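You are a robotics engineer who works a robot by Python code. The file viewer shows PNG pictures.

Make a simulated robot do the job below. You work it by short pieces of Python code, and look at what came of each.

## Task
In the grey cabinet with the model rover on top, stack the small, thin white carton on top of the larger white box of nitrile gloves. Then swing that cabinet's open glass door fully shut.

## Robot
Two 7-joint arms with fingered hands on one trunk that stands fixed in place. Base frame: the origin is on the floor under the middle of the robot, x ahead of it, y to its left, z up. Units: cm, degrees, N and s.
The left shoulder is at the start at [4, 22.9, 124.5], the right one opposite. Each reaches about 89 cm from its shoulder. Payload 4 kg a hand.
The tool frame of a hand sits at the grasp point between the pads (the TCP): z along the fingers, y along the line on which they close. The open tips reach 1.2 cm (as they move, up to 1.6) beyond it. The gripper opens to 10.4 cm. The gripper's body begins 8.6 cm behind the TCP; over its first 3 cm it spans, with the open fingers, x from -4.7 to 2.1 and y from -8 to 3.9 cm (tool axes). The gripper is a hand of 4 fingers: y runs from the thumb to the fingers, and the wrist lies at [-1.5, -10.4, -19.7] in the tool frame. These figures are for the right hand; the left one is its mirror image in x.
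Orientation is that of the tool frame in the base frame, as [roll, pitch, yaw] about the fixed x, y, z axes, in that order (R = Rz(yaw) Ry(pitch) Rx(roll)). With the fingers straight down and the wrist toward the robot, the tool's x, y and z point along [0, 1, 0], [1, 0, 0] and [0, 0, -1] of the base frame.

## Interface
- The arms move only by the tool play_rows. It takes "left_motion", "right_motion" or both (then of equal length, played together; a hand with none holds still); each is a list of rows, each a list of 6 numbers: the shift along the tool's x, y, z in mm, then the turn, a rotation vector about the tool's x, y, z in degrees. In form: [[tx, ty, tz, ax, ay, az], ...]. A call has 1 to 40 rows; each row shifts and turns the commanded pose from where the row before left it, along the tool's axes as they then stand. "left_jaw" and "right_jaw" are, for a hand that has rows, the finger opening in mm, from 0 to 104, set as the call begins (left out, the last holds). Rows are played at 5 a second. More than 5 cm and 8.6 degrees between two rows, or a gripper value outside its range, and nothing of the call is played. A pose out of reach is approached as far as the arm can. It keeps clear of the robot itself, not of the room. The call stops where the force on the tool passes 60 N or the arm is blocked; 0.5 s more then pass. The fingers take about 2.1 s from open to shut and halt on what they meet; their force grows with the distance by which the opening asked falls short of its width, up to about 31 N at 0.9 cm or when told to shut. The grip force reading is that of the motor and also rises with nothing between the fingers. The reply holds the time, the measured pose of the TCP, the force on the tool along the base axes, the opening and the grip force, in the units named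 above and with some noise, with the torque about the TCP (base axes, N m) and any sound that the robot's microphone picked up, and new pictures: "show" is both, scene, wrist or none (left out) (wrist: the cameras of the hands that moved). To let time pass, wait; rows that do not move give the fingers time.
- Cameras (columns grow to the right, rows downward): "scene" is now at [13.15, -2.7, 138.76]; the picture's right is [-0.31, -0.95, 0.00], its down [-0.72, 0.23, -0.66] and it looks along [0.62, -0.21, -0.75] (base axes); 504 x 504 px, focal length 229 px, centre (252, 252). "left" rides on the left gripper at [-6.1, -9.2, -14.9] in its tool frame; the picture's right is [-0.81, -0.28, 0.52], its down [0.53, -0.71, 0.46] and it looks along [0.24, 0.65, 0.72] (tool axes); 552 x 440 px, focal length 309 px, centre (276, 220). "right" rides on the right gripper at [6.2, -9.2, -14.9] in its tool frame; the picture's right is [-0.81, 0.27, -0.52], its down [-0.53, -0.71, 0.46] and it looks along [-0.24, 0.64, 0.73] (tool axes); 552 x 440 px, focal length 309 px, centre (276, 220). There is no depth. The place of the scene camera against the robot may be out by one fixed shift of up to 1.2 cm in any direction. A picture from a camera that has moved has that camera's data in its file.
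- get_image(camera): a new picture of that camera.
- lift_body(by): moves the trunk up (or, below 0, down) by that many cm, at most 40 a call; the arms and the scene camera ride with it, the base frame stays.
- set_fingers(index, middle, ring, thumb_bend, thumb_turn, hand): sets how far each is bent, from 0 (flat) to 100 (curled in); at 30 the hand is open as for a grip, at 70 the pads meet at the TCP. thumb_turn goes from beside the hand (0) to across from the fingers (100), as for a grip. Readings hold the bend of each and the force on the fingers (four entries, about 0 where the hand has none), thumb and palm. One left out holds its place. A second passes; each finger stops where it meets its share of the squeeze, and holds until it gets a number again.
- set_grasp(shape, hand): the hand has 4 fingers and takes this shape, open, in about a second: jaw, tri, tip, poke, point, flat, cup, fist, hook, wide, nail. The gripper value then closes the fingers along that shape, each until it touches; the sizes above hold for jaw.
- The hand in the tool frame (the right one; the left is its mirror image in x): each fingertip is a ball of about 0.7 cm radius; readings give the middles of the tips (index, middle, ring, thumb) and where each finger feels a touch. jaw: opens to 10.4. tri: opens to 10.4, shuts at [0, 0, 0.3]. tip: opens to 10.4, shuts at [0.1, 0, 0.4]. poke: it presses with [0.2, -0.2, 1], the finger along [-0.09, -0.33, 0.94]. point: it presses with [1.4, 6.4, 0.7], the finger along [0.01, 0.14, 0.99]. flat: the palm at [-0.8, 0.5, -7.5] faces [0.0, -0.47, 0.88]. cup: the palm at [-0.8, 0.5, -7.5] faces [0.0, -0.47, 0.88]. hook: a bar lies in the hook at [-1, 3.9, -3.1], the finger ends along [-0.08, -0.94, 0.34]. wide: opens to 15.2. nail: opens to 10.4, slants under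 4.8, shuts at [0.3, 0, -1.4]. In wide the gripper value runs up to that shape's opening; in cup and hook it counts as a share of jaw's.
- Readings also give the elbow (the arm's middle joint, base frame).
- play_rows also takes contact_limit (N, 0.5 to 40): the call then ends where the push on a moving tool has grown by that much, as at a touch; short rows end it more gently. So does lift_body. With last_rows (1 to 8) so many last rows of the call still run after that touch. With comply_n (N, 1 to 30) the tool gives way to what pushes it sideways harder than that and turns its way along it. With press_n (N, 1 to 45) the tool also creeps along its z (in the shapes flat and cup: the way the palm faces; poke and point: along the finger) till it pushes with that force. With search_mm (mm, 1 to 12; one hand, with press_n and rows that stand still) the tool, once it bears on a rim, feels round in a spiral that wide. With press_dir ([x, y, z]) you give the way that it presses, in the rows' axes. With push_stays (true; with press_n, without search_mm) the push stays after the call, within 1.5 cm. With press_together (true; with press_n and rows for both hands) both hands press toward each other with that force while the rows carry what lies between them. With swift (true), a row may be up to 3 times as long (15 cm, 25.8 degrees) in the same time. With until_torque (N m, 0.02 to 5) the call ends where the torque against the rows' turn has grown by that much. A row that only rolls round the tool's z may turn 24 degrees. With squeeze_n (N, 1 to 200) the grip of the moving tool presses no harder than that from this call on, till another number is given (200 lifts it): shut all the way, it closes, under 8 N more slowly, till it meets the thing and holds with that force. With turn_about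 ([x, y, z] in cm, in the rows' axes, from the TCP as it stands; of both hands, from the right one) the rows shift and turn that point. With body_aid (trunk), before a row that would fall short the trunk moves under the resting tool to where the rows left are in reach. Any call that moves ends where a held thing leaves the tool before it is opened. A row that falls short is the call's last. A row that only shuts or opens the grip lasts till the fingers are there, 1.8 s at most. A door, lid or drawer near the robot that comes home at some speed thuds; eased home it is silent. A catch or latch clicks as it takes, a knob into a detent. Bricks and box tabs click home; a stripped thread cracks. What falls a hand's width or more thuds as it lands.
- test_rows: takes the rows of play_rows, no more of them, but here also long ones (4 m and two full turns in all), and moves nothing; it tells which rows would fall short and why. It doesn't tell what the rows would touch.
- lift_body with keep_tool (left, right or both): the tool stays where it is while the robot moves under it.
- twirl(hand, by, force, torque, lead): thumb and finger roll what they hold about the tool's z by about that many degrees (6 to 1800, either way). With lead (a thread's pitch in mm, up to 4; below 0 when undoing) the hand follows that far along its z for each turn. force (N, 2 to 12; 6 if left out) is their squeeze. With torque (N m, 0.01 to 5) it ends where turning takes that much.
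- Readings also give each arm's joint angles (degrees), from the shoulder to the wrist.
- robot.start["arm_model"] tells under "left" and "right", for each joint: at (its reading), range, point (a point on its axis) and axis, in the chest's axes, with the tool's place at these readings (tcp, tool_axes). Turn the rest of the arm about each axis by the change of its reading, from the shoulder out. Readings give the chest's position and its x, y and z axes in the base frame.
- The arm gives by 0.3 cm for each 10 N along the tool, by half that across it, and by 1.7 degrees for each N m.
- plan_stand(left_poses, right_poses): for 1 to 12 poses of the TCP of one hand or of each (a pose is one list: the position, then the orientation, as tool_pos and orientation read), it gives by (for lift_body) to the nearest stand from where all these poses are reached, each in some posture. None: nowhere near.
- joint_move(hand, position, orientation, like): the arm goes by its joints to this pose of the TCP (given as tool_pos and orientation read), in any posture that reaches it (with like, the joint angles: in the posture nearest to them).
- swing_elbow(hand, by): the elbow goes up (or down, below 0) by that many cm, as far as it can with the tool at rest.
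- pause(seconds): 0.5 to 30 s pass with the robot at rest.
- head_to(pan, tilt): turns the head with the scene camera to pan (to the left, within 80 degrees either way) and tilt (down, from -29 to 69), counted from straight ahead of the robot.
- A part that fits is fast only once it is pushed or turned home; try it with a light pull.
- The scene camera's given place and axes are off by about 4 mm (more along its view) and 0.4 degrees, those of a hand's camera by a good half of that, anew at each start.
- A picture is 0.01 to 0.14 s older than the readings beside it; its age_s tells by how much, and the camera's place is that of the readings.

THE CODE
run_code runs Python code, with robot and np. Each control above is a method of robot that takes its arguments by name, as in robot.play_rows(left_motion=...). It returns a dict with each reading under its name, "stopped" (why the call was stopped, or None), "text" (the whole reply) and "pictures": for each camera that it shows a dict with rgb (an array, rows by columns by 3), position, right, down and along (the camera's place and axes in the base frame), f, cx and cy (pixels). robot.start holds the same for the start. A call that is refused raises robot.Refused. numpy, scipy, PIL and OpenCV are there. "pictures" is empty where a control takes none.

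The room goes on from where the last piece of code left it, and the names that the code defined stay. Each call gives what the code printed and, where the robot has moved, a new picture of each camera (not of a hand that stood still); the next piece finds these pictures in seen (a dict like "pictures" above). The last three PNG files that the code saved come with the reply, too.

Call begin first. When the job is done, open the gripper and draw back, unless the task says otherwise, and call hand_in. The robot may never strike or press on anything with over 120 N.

Request:
begin()

```text
The code runs in /workdir/runs/start0.
time_s: 0.0
left_tool_pos: [38.4, -2.04, 141.75]
left_orientation: [179.9, -0.2, 90.1]
left_force: [-0.1, 0.2, 0.4]
left_wrist_torque: [0.02, -0.03, 0.04]
left_opening: 10.35
left_gripper_force: 0.1
left_shape: jaw
left_bend: [30.0, 30.0, 30.0, 30.0, 97.0]
left_finger forces: [0.1, 0.0, 0.0, 0.0, 0.1, 0.0]
left_fingertips: [[-0.59, 5.79, 0.3], [1.03, 5.88, 0.44], [2.78, 5.97, -0.04], [-0.02, -5.87, 0.14]]
left_joint angles: [140.1, 15.4, -77.9, 94.8, -76.5, 104.1, -97.7]
left_elbow: [25.28, 29.26, 151.16]
right_tool_pos: [31.49, -32.49, 143.77]
right_orientation: [180.0, 0.1, 90.1]
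right_force: [0.6, 0.5, -0.9]
right_wrist_torque: [0.04, 0.01, -0.02]
right_opening: 10.36
right_gripper_force: 0.0
right_shape: jaw
right_bend: [30.0, 30.0, 30.0, 30.0, 97.0]
right_finger forces: [0.1, 0.0, 0.0, 0.0, 0.0, 0.0]
right_fingertips: [[0.56, 5.82, 0.32], [-1.09, 5.92, 0.41], [-2.76, 5.88, 0.02], [0.01, -5.9, 0.2]]
right_joint angles: [25.6, 130.4, 26.1, 108.7, -49.8, 85.9, -149.1]
right_elbow: [-3.41, -47.95, 146.74]
trunk travel left (down, up): [-45.0, 5.7]
chest position: [1.58, -0.02, 124.31]
chest axes: [[0.9999, 0.0002, -0.0132], [-0.0002, 1.0, 0.0], [0.0132, 0.0, 0.9999]]
head pan, tilt: [-18.0, 48.2]
at 0 s; pictures: scene, right, left
```

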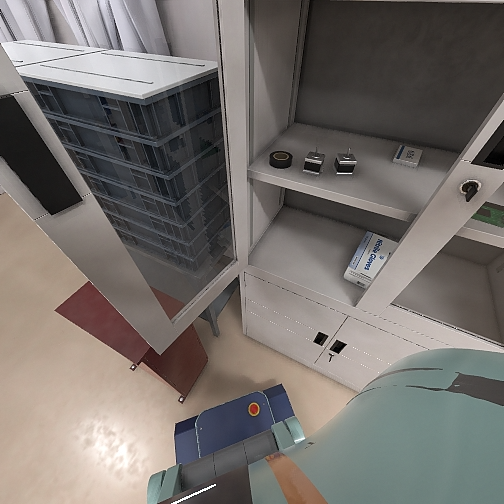

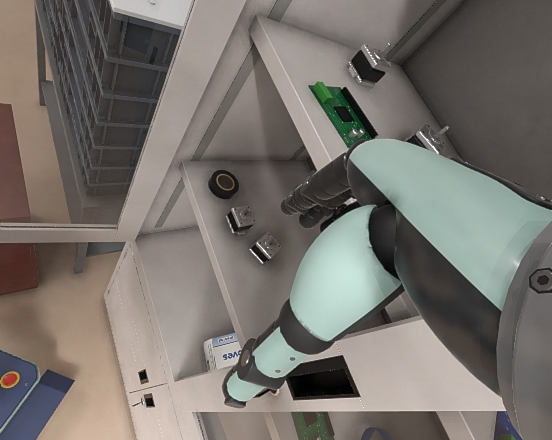

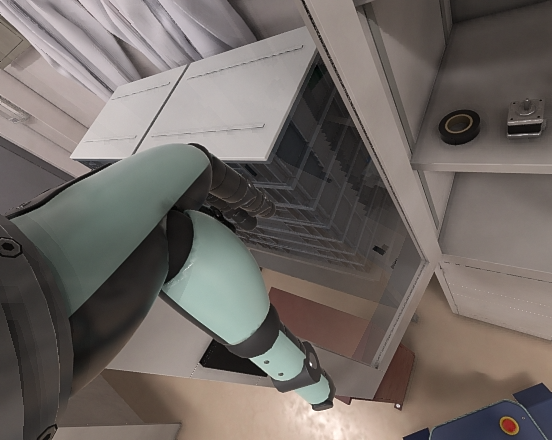

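```python
import numpy as np, cv2, json
from PIL import Image
from scipy.spatial.transform import Rotation as Rot
print(robot.start.keys())
print(robot.start['arm_model'])
for k,p in robot.start['pictures'].items():
    print(k,{a:b for a,b in p.items() if a!='rgb'})
def save(p,name,scale=2,crop=None):
    im=p['rgb'] if isinstance(p,dict) else p
    im=np.array(im).astype(np.uint8)
    if crop: im=im[crop[1]:crop[3],crop[0]:crop[2]]
    im=cv2.resize(im,None,fx=scale,fy=scale,interpolation=cv2.INTER_CUBIC)
    Image.fromarray(im).save(name)
save(robot.start['pictures']['scene'],'s0.png',2)
```

```text
dict_keys(['stopped', 'text', 'time_s', 'left_tool_pos', 'left_orientation', 'left_force', 'left_wrist_torque', 'left_opening', 'left_gripper_force', 'left_shape', 'left_bend', 'left_finger forces', 'left_fingertips', 'left_joint angles', 'left_elbow', 'right_tool_pos', 'right_orientation', 'right_force', 'right_wrist_torque', 'right_opening', 'right_gripper_force', 'right_shape', 'right_bend', 'right_finger forces', 'right_fingertips', 'right_joint angles', 'right_elbow', 'trunk travel left (down, up)', 'chest position', 'chest axes', 'head pan, tilt', 'pictures', 'arm_model'])
{'left': {'at': [140.11, 15.37, -77.9, 94.75, -76.51, 104.11, -97.68], 'range': [[-66.0, 170.0], [-23.0, 147.0], [-147.0, 147.0], [2.0, 144.0], [-164.0, 164.0], [-115.0, 115.0], [-172.0, 172.0]], 'point': [[2.35, 15.8, 0.07], [2.35, 22.89, 0.07], [8.64, 25.63, 7.8], [23.32, 29.16, 26.85], [24.66, 20.02, 31.93], [23.6, -0.61, 37.73], [27.03, -0.6, 33.43]], 'axis': [[0.0, -1.0, 0.0], [-0.7757, 0.0, 0.6311], [-0.6085, -0.265, -0.748], [0.7935, -0.2022, -0.5739], [0.0495, 0.9615, -0.2703], [0.7749, 0.1337, 0.6178], [-0.6232, -0.0016, 0.7821]], 'slides': [False, False, False, False, False, False, False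], 'tcp': [34.58, -2.08, 18.29], 'tool_axes': [[-0.001, 1.0, 0.0012], [0.9996, 0.001, 0.027], [0.027, 0.0013, -0.9996]]}, 'right': {'at': [25.57, 130.35, 26.11, 108.69, -49.82, 85.94, -149.05], 'range': [[-66.0, 170.0], [-23.0, 147.0], [-147.0, 147.0], [2.0, 144.0], [-164.0, 164.0], [-115.0, 115.0], [-172.0, 172.0]], 'point': [[2.35, -15.79, 0.07], [2.35, -22.89, 0.07], [-0.62, -30.76, 6.07], [-5.55, -48.27, 22.19], [1.47, -45.0, 29.35], [16.77, -33.97, 39.56], [20.2, -33.98, 35.26]], 'axis': [[0.0, -1.0, 0.0], [-0.8963, 0.0, -0.4435], [-0.2871, -0.7621, 0.5804], [-0.698, 0.5814, 0.4181], [0.7135, 0.5141, 0.4761], [-0.4031, 0.8569, -0.3213], [0.6222, -0.0008, -0.7828]], 'slides': [False, False, False, False, False, False, False], 'tcp': [27.72, -32.49, 20.11], 'tool_axes': [[-0.0006, 1.0, -0.0015], [0.9997, 0.0007, 0.0258], [0.0258, -0.0015, -0.9997]]}}
scene {'position': array([ 13.15,  -2.7 , 138.76]), 'right': array([-0.3083, -0.9513,  0.0041]), 'down': array([-0.7184,  0.23  , -0.6565]), 'along': array([ 0.6236, -0.2054, -0.7543]), 'f': 229.4, 'cx': 252.0, 'cy': 252.0, 'age_s': 0.093}
right {'position': array([ 22.37, -26.39, 158.74]), 'right': array([ 0.2765, -0.8097,  0.5177]), 'down': array([-0.7133, -0.5339, -0.4541]), 'along': array([ 0.644 , -0.2437, -0.7251]), 'f': 309.2, 'cx': 276.0, 'cy': 220.0, 'age_s': 0.091}
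left {'position': array([ 29.12,  -8.36, 156.73]), 'right': array([-0.2729, -0.8103, -0.5185]), 'down': array([-0.7141,  0.5318, -0.4553]), 'along': array([ 0.6447,  0.246 , -0.7238]), 'f': 309.2, 'cx': 276.0, 'cy': 220.0, 'age_s': 0.114}
at 0 s; pictures: s0.png
```

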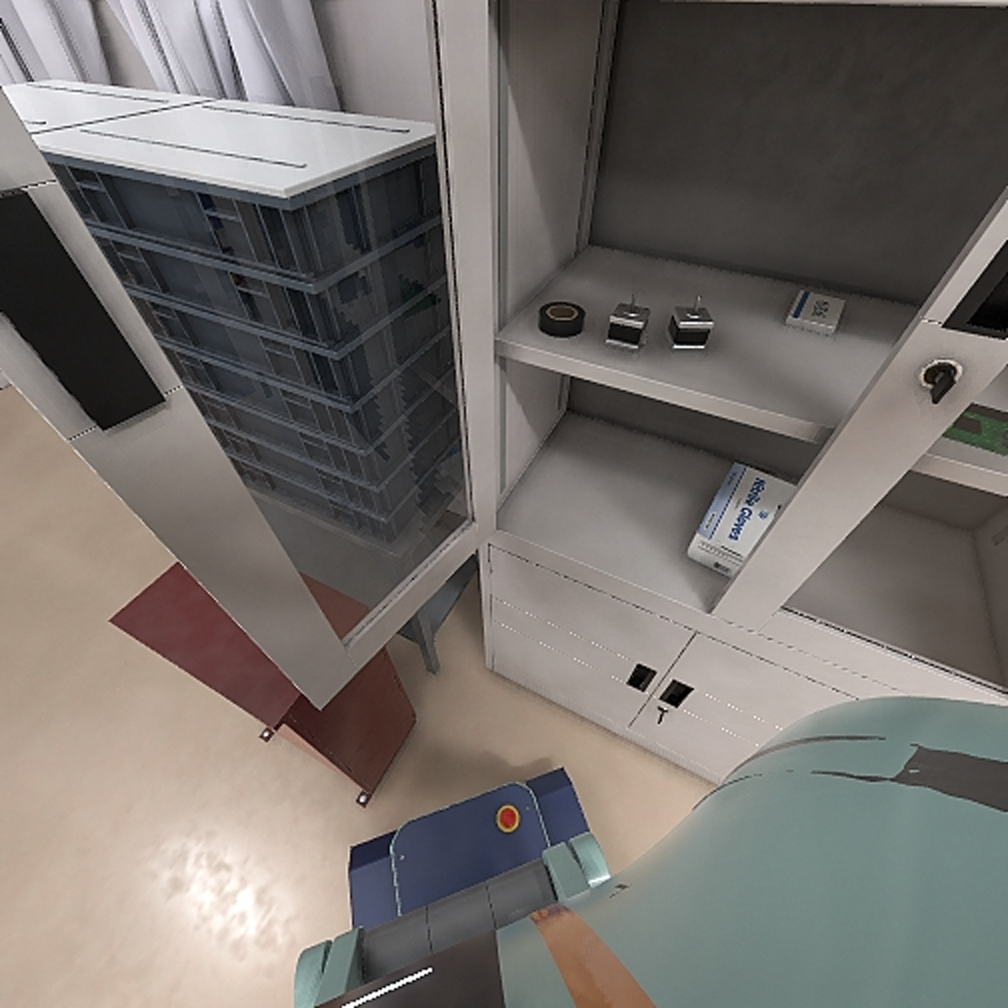

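```python
P={}
P['s0']=robot.start['pictures']['scene'];P['r0']=robot.start['pictures']['right'];P['l0']=robot.start['pictures']['left']
def ray(p,u,v):
    d=np.array(p['along'])+np.array(p['right'])*(u-p['cx'])/p['f']+np.array(p['down'])*(v-p['cy'])/p['f']
    return np.array(p['position'],float),d/np.linalg.norm(d)
def tri(*obs):
    A=np.zeros((3,3));b=np.zeros(3)
    rs=[ray(P[k] if isinstance(k,str) else k,u,v) for k,u,v in obs]
    for o,d in rs:
        M=np.eye(3)-np.outer(d,d);A+=M;b+=M@o
    x=np.linalg.solve(A,b)
    return x.round(2),[round(float(np.linalg.norm(np.cross(x-o,d))),2) for o,d in rs]
def onz(k,u,v,z):
    o,d=ray(P[k] if isinstance(k,str) else k,u,v);return (o+d*(z-o[2])/d[2]).round(2)
def proj(k,x):
    p=P[k] if isinstance(k,str) else k
    d=np.array(x)-p['position'];z=d@p['along']
    return np.array([p['cx']+p['f']*(d@p['right'])/z,p['cy']+p['f']*(d@p['down'])/z])
r=robot.head_to(pan=-18,tilt=0);P['s1']=r['pictures']['scene'];save(P['s1'],'s1.png')
r=robot.head_to(pan=20,tilt=20);P['s2']=r['pictures']['scene'];save(P['s2'],'s2.png')
r=robot.head_to(pan=-30,tilt=28);P['s3']=r['pictures']['scene'];save(P['s3'],'s3.png')
for k in ['s1','s2','s3']:print({a:b for a,b in P[k].items() if a!='rgb'})
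```

```text
{'position': array([ 14.77,  -3.19, 147.28]), 'right': array([-0.3083, -0.9513,  0.004 ]), 'down': array([-1.290e-02, -1.000e-04, -9.999e-01]), 'along': array([ 0.9512, -0.3084, -0.0123]), 'f': 229.4, 'cx': 252.0, 'cy': 252.0, 'age_s': 0.116}
{'position': array([ 14.81,   3.6 , 143.61]), 'right': array([ 0.3416, -0.9398, -0.0045]), 'down': array([-0.3322, -0.1162, -0.936 ]), 'along': array([ 0.8792,  0.3212, -0.3519]), 'f': 229.4, 'cx': 252.0, 'cy': 252.0, 'age_s': 0.119}
{'position': array([ 13.78,  -5.15, 142.14]), 'right': array([-0.4998, -0.8661,  0.0066]), 'down': array([-0.419 ,  0.2352, -0.877 ]), 'along': array([ 0.758 , -0.4411, -0.4805]), 'f': 229.4, 'cx': 252.0, 'cy': 252.0, 'age_s': 0.095}
at 5 s; pictures: scene, s1.png, s2.png, s3.png
```

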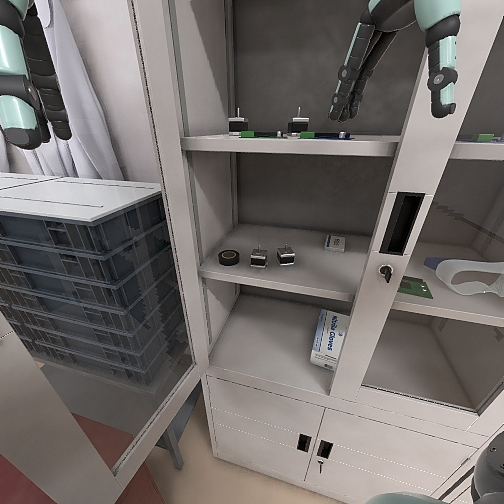

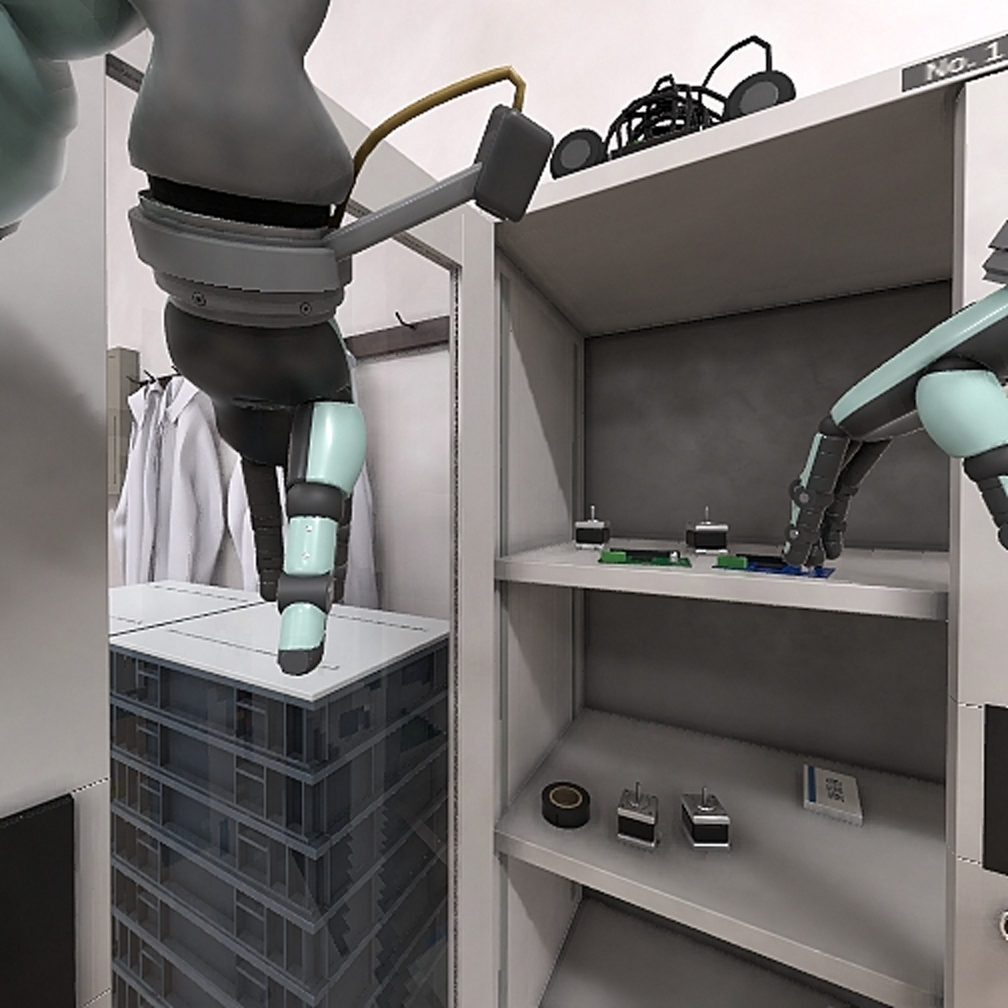

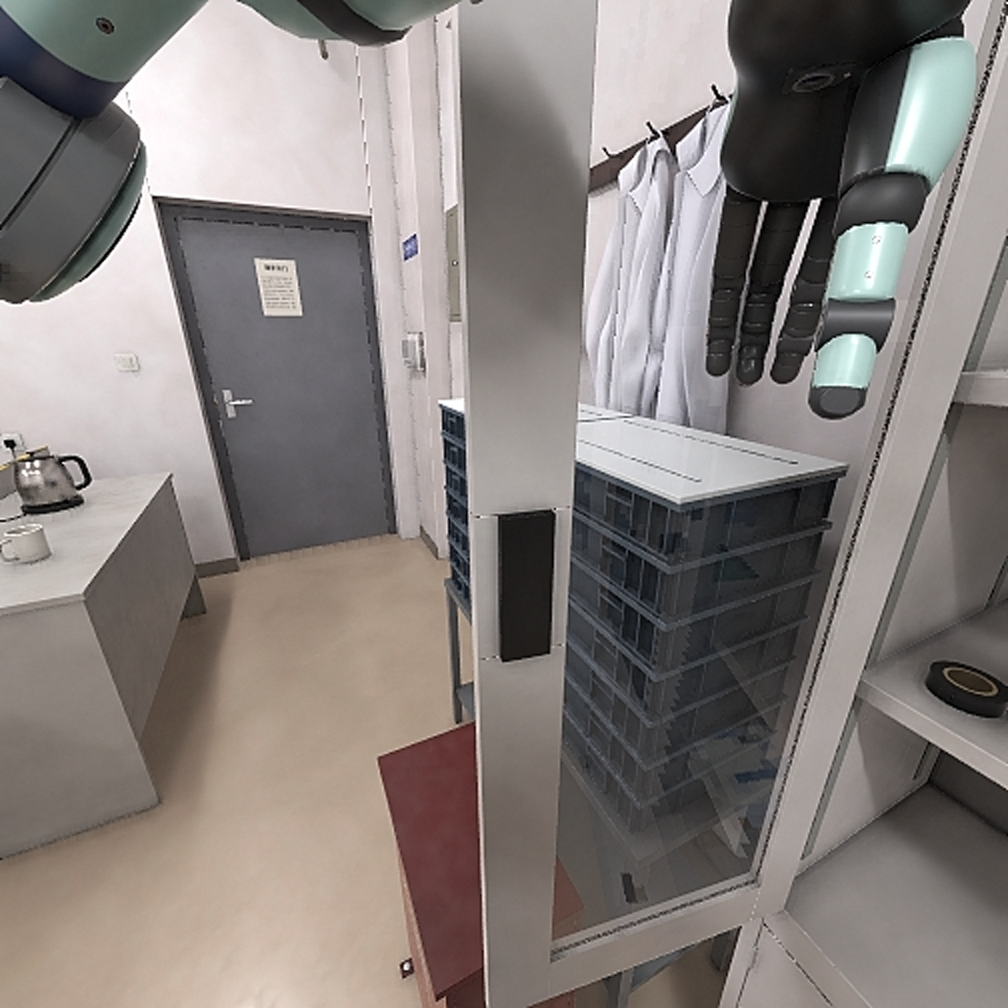

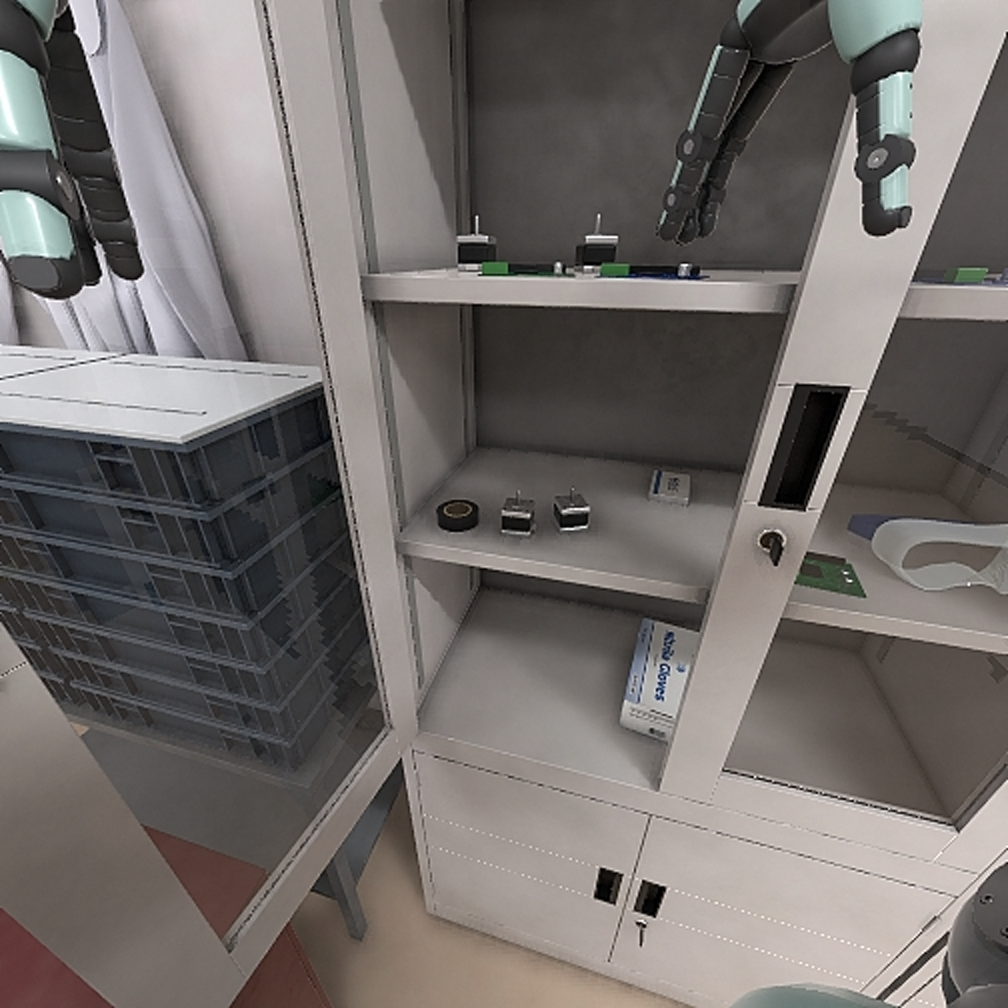

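```python
print('tape',tri(('s0',280.5,156.5),('s1',283.5,398.5),('s3',228.5,255.5),('r0',225,183),('l0',459,123)))
print('mid shelf FL',tri(('s0',248.5,170),('s1',248.5,416),('s3',199,271),('r0',181,163),('l0',411,163)))
print('top shelf FL',tri(('s1',248.5,280),('s3',181,137.5),('r0',256,15)))
print('carton',tri(('s0',407.5,154),('s1',416,394),('s3',335,242)))
print('door bottom free corner',tri(('s0',160,354),('s3',117,504)))
print('door glass bottom corner free',tri(('s0',171,322),('s2',276,477),('s3',113,474),('l0',375,367)))
print('door glass bottom corner hinge',tri(('s0',236,260),('s2',378,439),('s3',194,364),('l0',426,260),('r0',118,226)))
print('handle back top-right',tri(('s0',12,95),('s2',276,255),('s1',37,397)))
print('handle back bottom-right',tri(('s0',83,200),('s2',276,327)))
print('lock',tri(('s0',470,188),('s3',386,271)))
print('right door bottom-left',tri(('s0',355,305),('s3',329,395),('r0',168,380)))
save(P['r0'],'r0.png');save(P['l0'],'l0.png')
```

```text
tape (array([ 67.61, -29.12, 108.95]), [0.55, 0.19, 0.55, 0.36, 0.89])
mid shelf FL (array([ 67.11, -19.6 , 106.94]), [0.25, 0.17, 0.37, 0.1, 0.63])
top shelf FL (array([ 68.14, -19.49, 139.81]), [0.13, 0.3, 0.17])
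carton (array([ 59.76, -64.3 , 108.23]), [0.2, 0.27, 0.1])
door bottom free corner (array([ -5.14, -15.14, 185.98]), [0.92, 0.92])
door glass bottom corner free (array([44.13,  8.97, 80.57]), [0.56, 0.09, 0.27, 0.83])
door glass bottom corner hinge (array([ 61.6 , -13.38,  77.95]), [0.44, 0.04, 0.68, 1.06, 0.32])
handle back top-right (array([ 43.4 ,  10.51, 132.21]), [0.1, 0.06, 0.13])
handle back bottom-right (array([ 41.72,   9.78, 121.62]), [0.02, 0.02])
lock (array([ 33.27, -47.12, 117.29]), [0.02, 0.02])
right door bottom-left (array([ 35.62, -43.85,  74.5 ]), [0.2, 0.13, 0.1])
at 5 s; pictures: r0.png, l0.png
```

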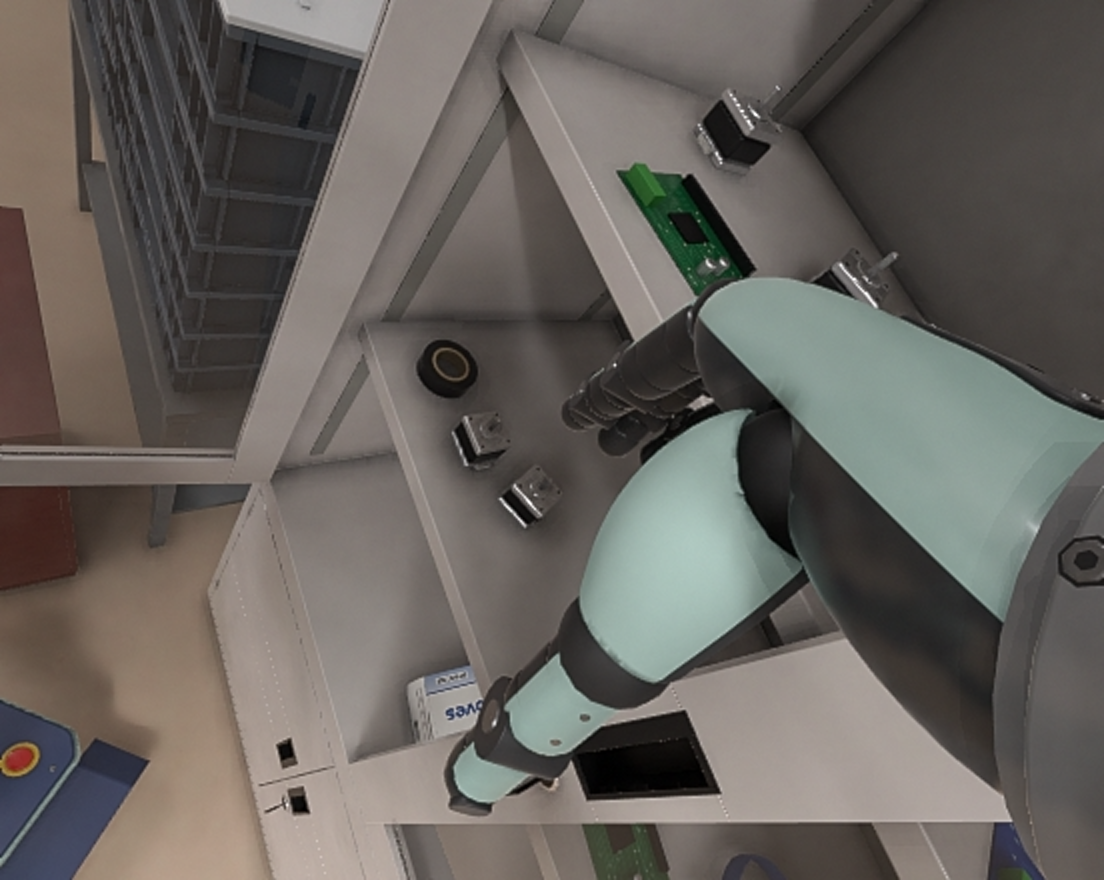

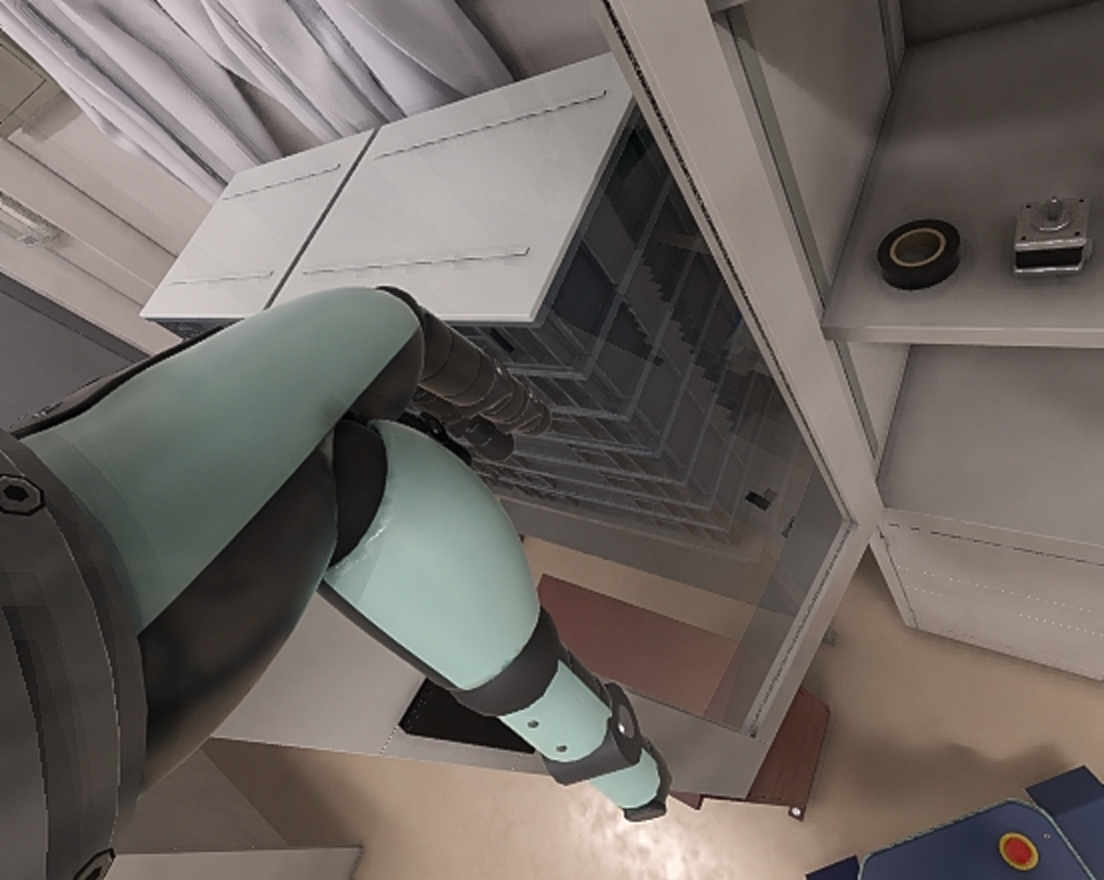

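```python
def show(r,keys=('tool_pos','orientation','force','opening','joint angles','elbow'),hands=('left','right')):
    print('stopped:',r.get('stopped'),'t',r['time_s'],'chest',r['chest position'])
    for h in hands:
        print(h,{k:r.get(h+'_'+k) for k in keys})
r=robot.lift_body(by=-15);show(r);print(r['text'])
r=robot.head_to(pan=-45,tilt=30);P['s4']=r['pictures']['scene'];save(P['s4'],'s4.png')
P['r1']=robot.get_image(camera='right')['pictures']['right'];save(P['r1'],'r1.png')
P['l1']=robot.get_image(camera='left')['pictures']['left'];save(P['l1'],'l1.png')
```

```text
stopped: None t 7.0 chest [1.36, 0.05, 109.46]
left {'tool_pos': [38.29, -2.05, 126.8], 'orientation': [179.9, -0.2, 90.0], 'force': [-0.3, -0.3, -0.6], 'opening': 10.35, 'joint angles': [140.1, 15.4, -78.1, 94.7, -76.6, 103.9, -97.9], 'elbow': [25.48, 29.24, 136.01]}
right {'tool_pos': [31.4, -32.43, 128.75], 'orientation': [-179.9, 0.1, 90.1], 'force': [-0.7, -0.4, 0.4], 'opening': 10.36, 'joint angles': [25.3, 130.4, 26.1, 108.6, -49.9, 85.8, -149.1], 'elbow': [-3.4, -48.41, 132.06]}
time_s: 7.0
left_tool_pos: [38.29, -2.05, 126.8]
left_orientation: [179.9, -0.2, 90.0]
left_force: [-0.3, -0.3, -0.6]
left_wrist_torque: [0.02, -0.01, 0.05]
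left_opening: 10.35
left_gripper_force: 0.0
left_shape: jaw
left_bend: [30.0, 30.0, 30.0, 30.0, 97.0]
left_finger forces: [0.1, 0.1, 0.0, 0.1, 0.0, 0.0]
left_fingertips: [[-0.59, 5.79, 0.3], [1.03, 5.88, 0.44], [2.78, 5.97, -0.04], [-0.02, -5.87, 0.14]]
left_joint angles: [140.1, 15.4, -78.1, 94.7, -76.6, 103.9, -97.9]
left_elbow: [25.48, 29.24, 136.01]
right_tool_pos: [31.4, -32.43, 128.75]
right_orientation: [-179.9, 0.1, 90.1]
right_force: [-0.7, -0.4, 0.4]
right_wrist_torque: [-0.04, -0.02, 0.03]
right_opening: 10.36
right_gripper_force: 0.1
right_shape: jaw
right_bend: [30.0, 30.0, 30.0, 30.0, 97.0]
right_finger forces: [0.1, 0.0, 0.0, 0.1, 0.0, 0.1]
right_fingertips: [[0.56, 5.82, 0.32], [-1.09, 5.92, 0.41], [-2.76, 5.88, 0.02], [0.01, -5.9, 0.2]]
right_joint angles: [25.3, 130.4, 26.1, 108.6, -49.9, 85.8, -149.1]
right_elbow: [-3.4, -48.41, 132.06]
trunk travel left (down, up): [-30.0, 20.7]
chest position: [1.36, 0.05, 109.46]
chest axes: [[0.9999, 0.0, -0.0128], [-0.0001, 1.0, -0.0002], [0.0128, 0.0002, 0.9999]]
head pan, tilt: [-30.0, 28.1]
at 8 s; pictures: scene, right, left, s4.png, r1.png, l1.png
```

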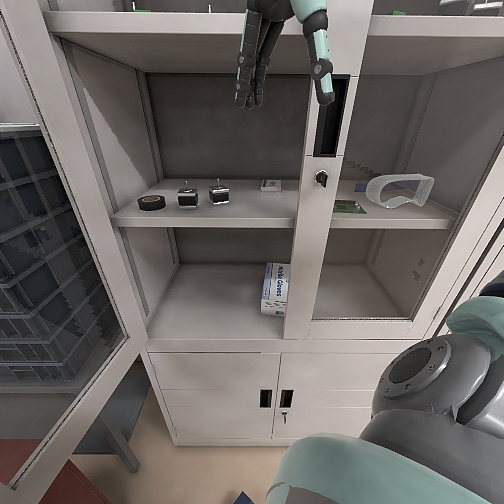

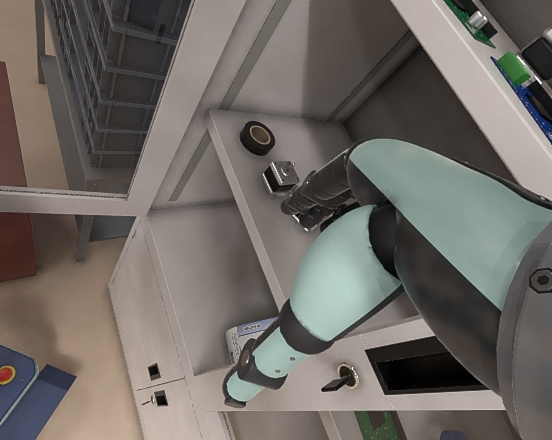

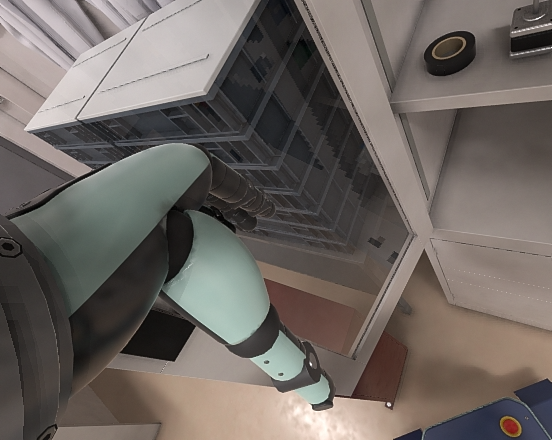

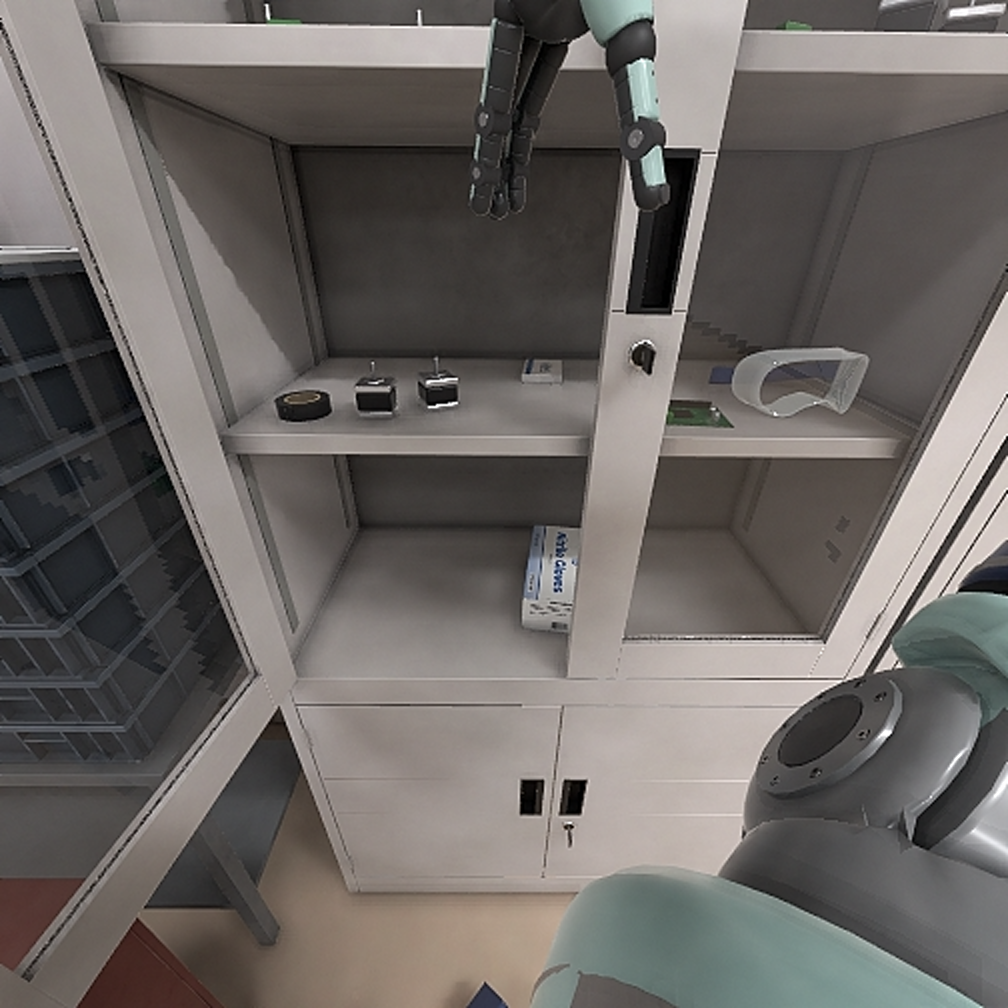

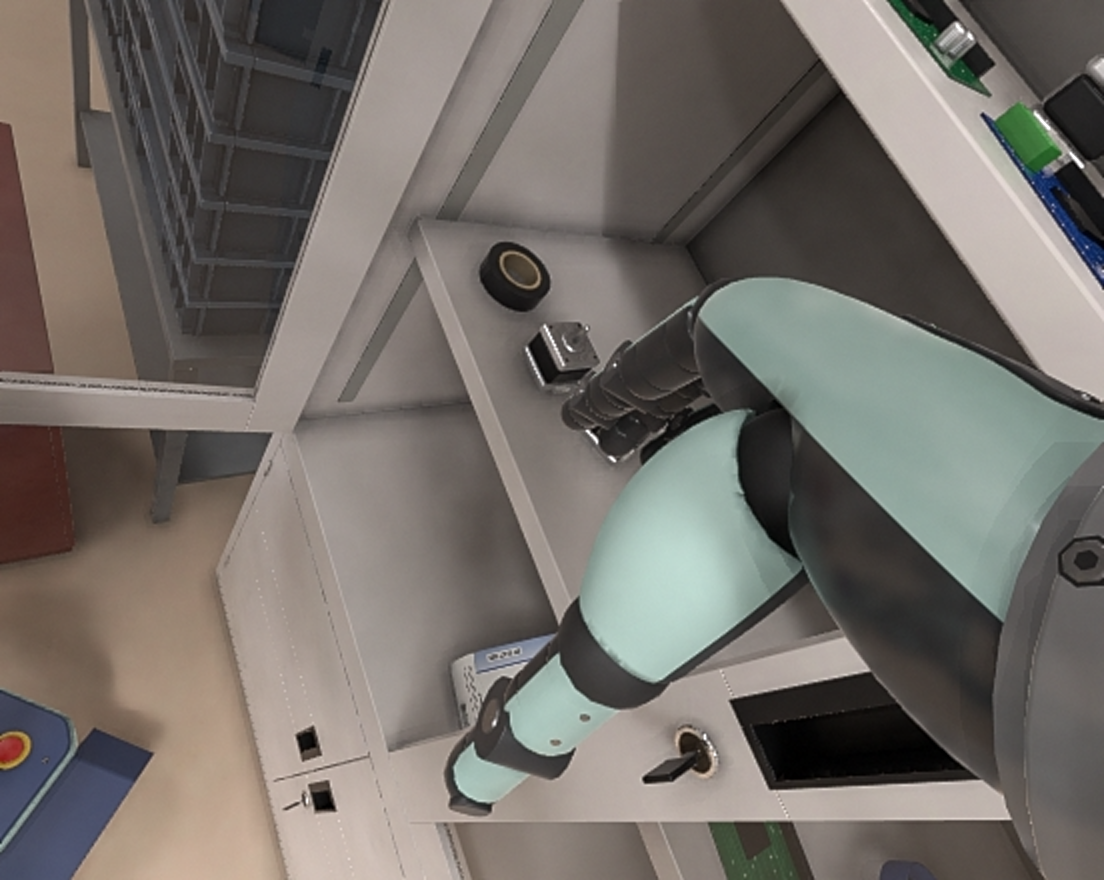

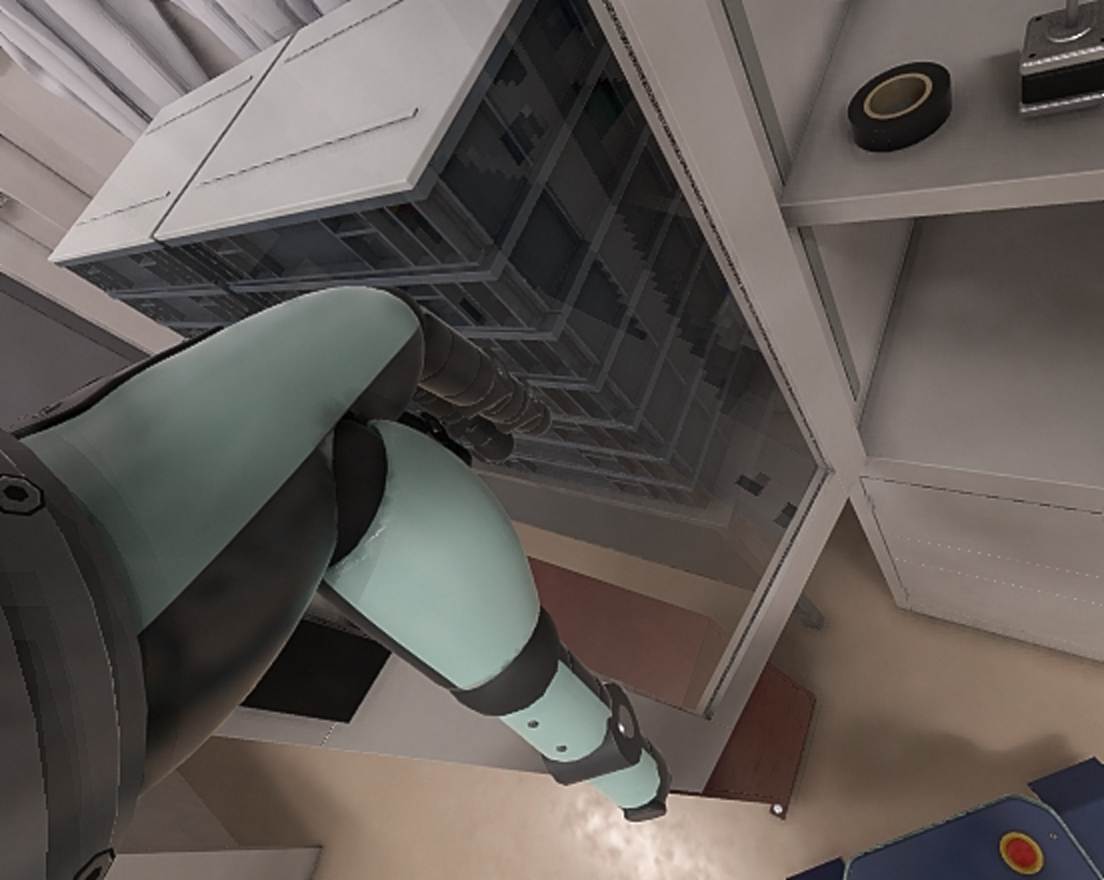

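```python
def h(*o): return tri(*[(k,u/2,v/2) for k,u,v in o])
print('mid FL',h(('s0',497,340),('s1',497,832),('s3',398,542),('r0',362,326),('l0',822,326),('s4',222,434),('r1',415,223),('l1',780,205)))
print('mid BL',h(('s0',588,248),('s1',583,708),('s3',477,447),('s4',328,357),('r1',688,245),('l0',905,45)))
print('bottom FL',h(('s0',497,530),('s3',418,733),('s4',296,678),('r1',298,420),('l1',862,458),('r0',272,470)))
print('bottom BL',h(('s0',569,410),('s3',481,588),('s4',359,528)))
print('right door BL',h(('s0',710,610),('s3',658,790),('s4',567,678),('r1',388,750),('r0',350,761)))
print('lower door mid top',h(('s0',695,632),('s3',650,815),('s4',561,707),('r1',371,757),('r0',334,767)))
print('lock',h(('s0',940,376),('s3',772,542),('s4',643,354),('r1',698,752)))
print('edge pts', onz('s4',111,217,106.9),onz('s4',294,218,106.9),onz('s4',452,218.5,106.9))
def zoom(k,c,w,name,scale=8):
    p=P[k];u,v=proj(k,c) if len(c)==3 else c
    x0=int(max(0,u-w));y0=int(max(0,v-w))
    im=np.array(p['rgb']).astype(np.uint8)[y0:y0+2*w,x0:x0+2*w]
    im=cv2.resize(im,None,fx=scale,fy=scale,interpolation=cv2.INTER_CUBIC)
    if name: Image.fromarray(im).save(name)
    print(name,k,'origin',x0,y0,'scale',scale)
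    return im
ims=[zoom(k,[59.8,-64.3,108],25,None,10) for k in ['s0','s1','s3','s4']]
Image.fromarray(np.vstack([np.hstack(ims[:2]),np.hstack(ims[2:])])).save('z1.png')
ims=[zoom(k,c,40,None,6) for k,c in [('s0',(370,258)),('s3',(330,340)),('s4',(275,290)),('r1',(255,340))]]
Image.fromarray(np.vstack([np.hstack(ims[:2]),np.hstack(ims[2:])])).save('z2.png')
```

```text
mid FL (array([ 66.89, -19.57, 107.2 ]), [0.28, 0.19, 0.43, 0.16, 0.59, 0.75, 0.3, 0.5])
mid BL (array([ 94.35, -45.62, 106.71]), [0.54, 0.33, 0.35, 0.71, 0.64, 0.98])
bottom FL (array([ 64.99, -18.08,  70.03]), [0.67, 0.7, 0.24, 1.14, 1.17, 1.1])
bottom BL (array([ 89.23, -42.96,  73.73]), [0.35, 0.09, 0.36])
right door BL (array([ 36.85, -46.3 ,  70.39]), [0.42, 0.16, 0.16, 0.27, 0.19])
lower door mid top (array([ 36.92, -46.42,  62.93]), [0.21, 0.16, 0.52, 0.51, 0.42])
lock (array([ 33.88, -48.61, 116.74]), [0.15, 0.29, 0.42, 0.53])
edge pts [ 68.8  -19.27 106.9 ] [ 39.66 -48.88 106.9 ] [ 14.08 -75.19 106.9 ]
None s0 origin 382 129 scale 10
None s1 origin 389 369 scale 10
None s3 origin 310 217 scale 10
None s4 origin 246 159 scale 10
None s0 origin 330 218 scale 6
None s3 origin 290 300 scale 6
None s4 origin 235 250 scale 6
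None r1 origin 215 300 scale 6
at 8 s; pictures: z1.png, z2.png
```

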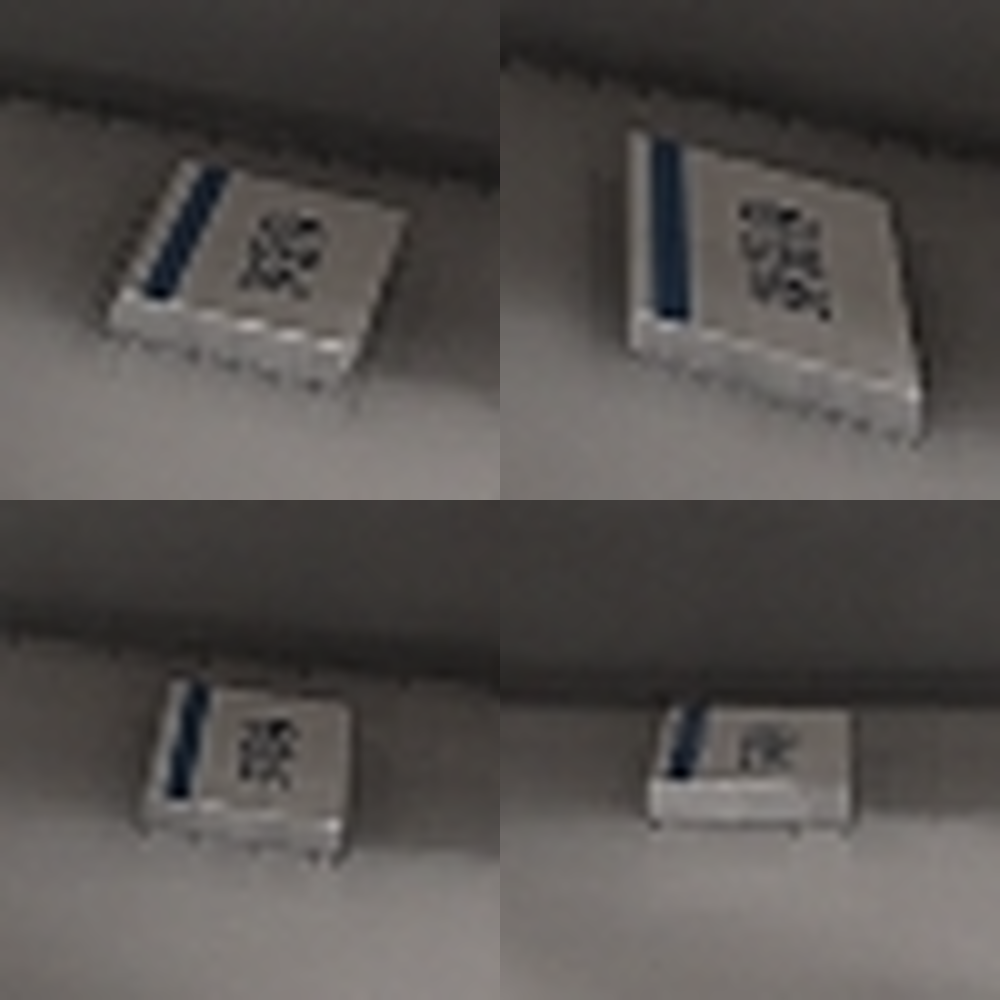

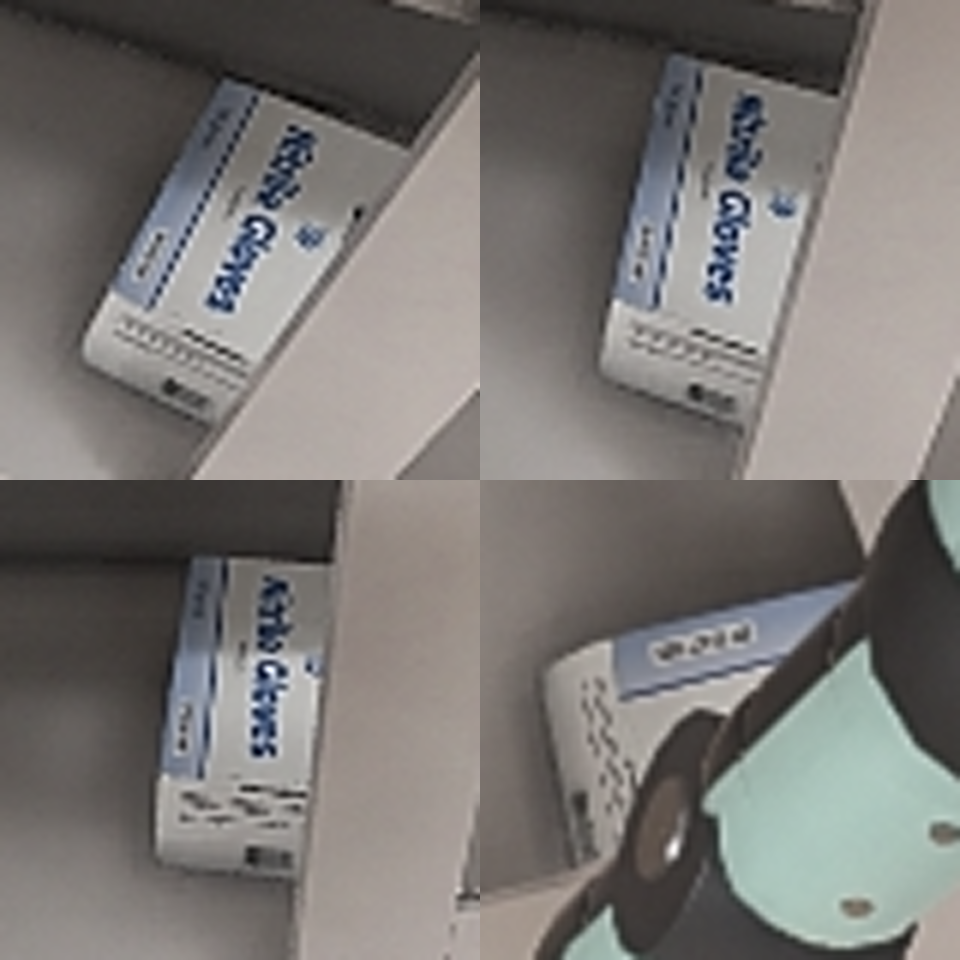

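```python
A=np.radians(-44.4)
D=np.array([np.cos(A),np.sin(A),0]);L=np.array([-np.sin(A),np.cos(A),0]);Z=np.array([0,0,1.])
O=np.array([36.85,-46.3,0])
RC=np.array([D,L,Z]).T
def toC(x): return (RC.T@(np.array(x)-O)).round(2)
def fromC(c): return O+RC@np.array(c,float)
org={'s0':(382,129,0,0),'s1':(389,369,500,0),'s3':(310,217,0,500),'s4':(246,159,500,500)}
def zz(sc,org,**kw):
    o=[(k,org[k][0]+(u-org[k][2])/sc,org[k][1]+(v-org[k][3])/sc) for k,(u,v) in kw.items()]
    x,e=tri(*o);return x,toC(x),e
print('cart BL',zz(10,org,s0=(190,160),s1=(630,130),s3=(175,678),s4=(672,705)))
print('cart BR',zz(10,org,s0=(408,212),s1=(888,196),s3=(352,702),s4=(850,710)))
print('cart FL',zz(10,org,s0=(120,295),s1=(632,312),s3=(147,793),s4=(650,778)))
print('cart FR',zz(10,org,s0=(358,350),s1=(920,395),s3=(345,822),s4=(851,782)))
print('cart FRb',zz(10,org,s0=(345,385),s1=(915,440),s3=(338,858),s4=(848,825)))
org2={'s0':(330,218,0,0),'s3':(290,300,480,0),'s4':(235,250,0,480),'r1':(215,300,480,480)}
print('glove BL',zz(6,org2,s0=(222,80),s3=(668,55),s4=(192,558)))
print('glove FL',zz(6,org2,s0=(105,292),s3=(612,300),s4=(162,777),r1=(612,640)))
print('glove FLb',zz(6,org2,s0=(80,355),s3=(600,375),s4=(156,860),r1=(545,670)))
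for n,x in dict(midFL=[66.89,-19.57,107.2],midBL=[94.35,-45.62,106.71],botFL=[65,-18,70],tape=[67.6,-29.1,109],glassfree=[44.13,8.97,80.57],glasshinge=[61.6,-13.38,77.95],lock=[33.88,-48.61,116.7],Lsh=[4,22.9,124],Rsh=[4,-22.9,124],rtcp=[31.4,-32.4,128],ltcp=[38.3,-2,126]).items():print(n,toC(x))
m=h(('s0',698,312),('s1',706,803),('s3',572,498),('s4',437,372),('r0',540,485));print('motor2',m,toC(m[0]))
m=h(('s0',630,310),('s1',638,798),('s3',518,502),('s4',375,380),('r0',486,431),('r1',575,340));print('motor1',m,toC(m[0]))
```

```text
cart BL (array([ 64.41, -65.44, 108.7 ]), array([ 33.08,   5.61, 108.7 ]), [0.1, 0.02, 0.02, 0.07])
cart BR (array([ 59.93, -69.31, 108.68]), array([ 32.59,  -0.29, 108.68]), [0.08, 0.09, 0.05, 0.07])
cart FL (array([ 58.18, -57.7 , 108.84]), array([ 23.22,   6.78, 108.84]), [0.11, 0.05, 0.05, 0.08])
cart FR (array([ 53.72, -61.52, 108.89]), array([ 22.7 ,   0.93, 108.89]), [0.07, 0.02, 0.05, 0.03])
cart FRb (array([ 53.88, -61.8 , 107.59]), array([ 23.01,   0.84, 107.59]), [0.2, 0.11, 0.08, 0.08])
glove BL (array([ 60.28, -64.71,  77.63]), array([29.62,  3.24, 77.63]), [0.05, 0.05, 0.08])
glove FL (array([ 48.72, -49.53,  75.63]), array([10.74,  6.  , 75.63]), [0.24, 0.15, 0.26, 0.49])
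glove FLb (array([ 48.37, -49.26,  69.93]), array([10.3 ,  5.95, 69.93]), [0.08, 0.27, 0.41, 0.38])
midFL [  2.76  40.12 107.2 ]
midBL [ 40.61  40.72 106.71]
botFL [ 0.31 39.92 70.  ]
tape [  9.94  33.8  109.  ]
glassfree [-33.47  44.58  80.57]
glasshinge [-5.35 40.84 77.95]
lock [ -0.51  -3.73 116.7 ]
Lsh [-71.89  26.46 124.  ]
Rsh [-39.84  -6.27 124.  ]
rtcp [-13.62   6.12 128.  ]
ltcp [-29.96  32.67 126.  ]
motor2 (array([ 58.47, -42.55, 111.61]), [0.25, 0.16, 0.23, 0.28, 0.23]) [ 12.82  17.81 111.61]
motor1 (array([ 61.5 , -35.46, 111.35]), [0.33, 0.18, 0.28, 0.23, 0.69, 0.49]) [ 10.03  24.99 111.35]
at 8 s; pictures: none, as the robot has not moved
```

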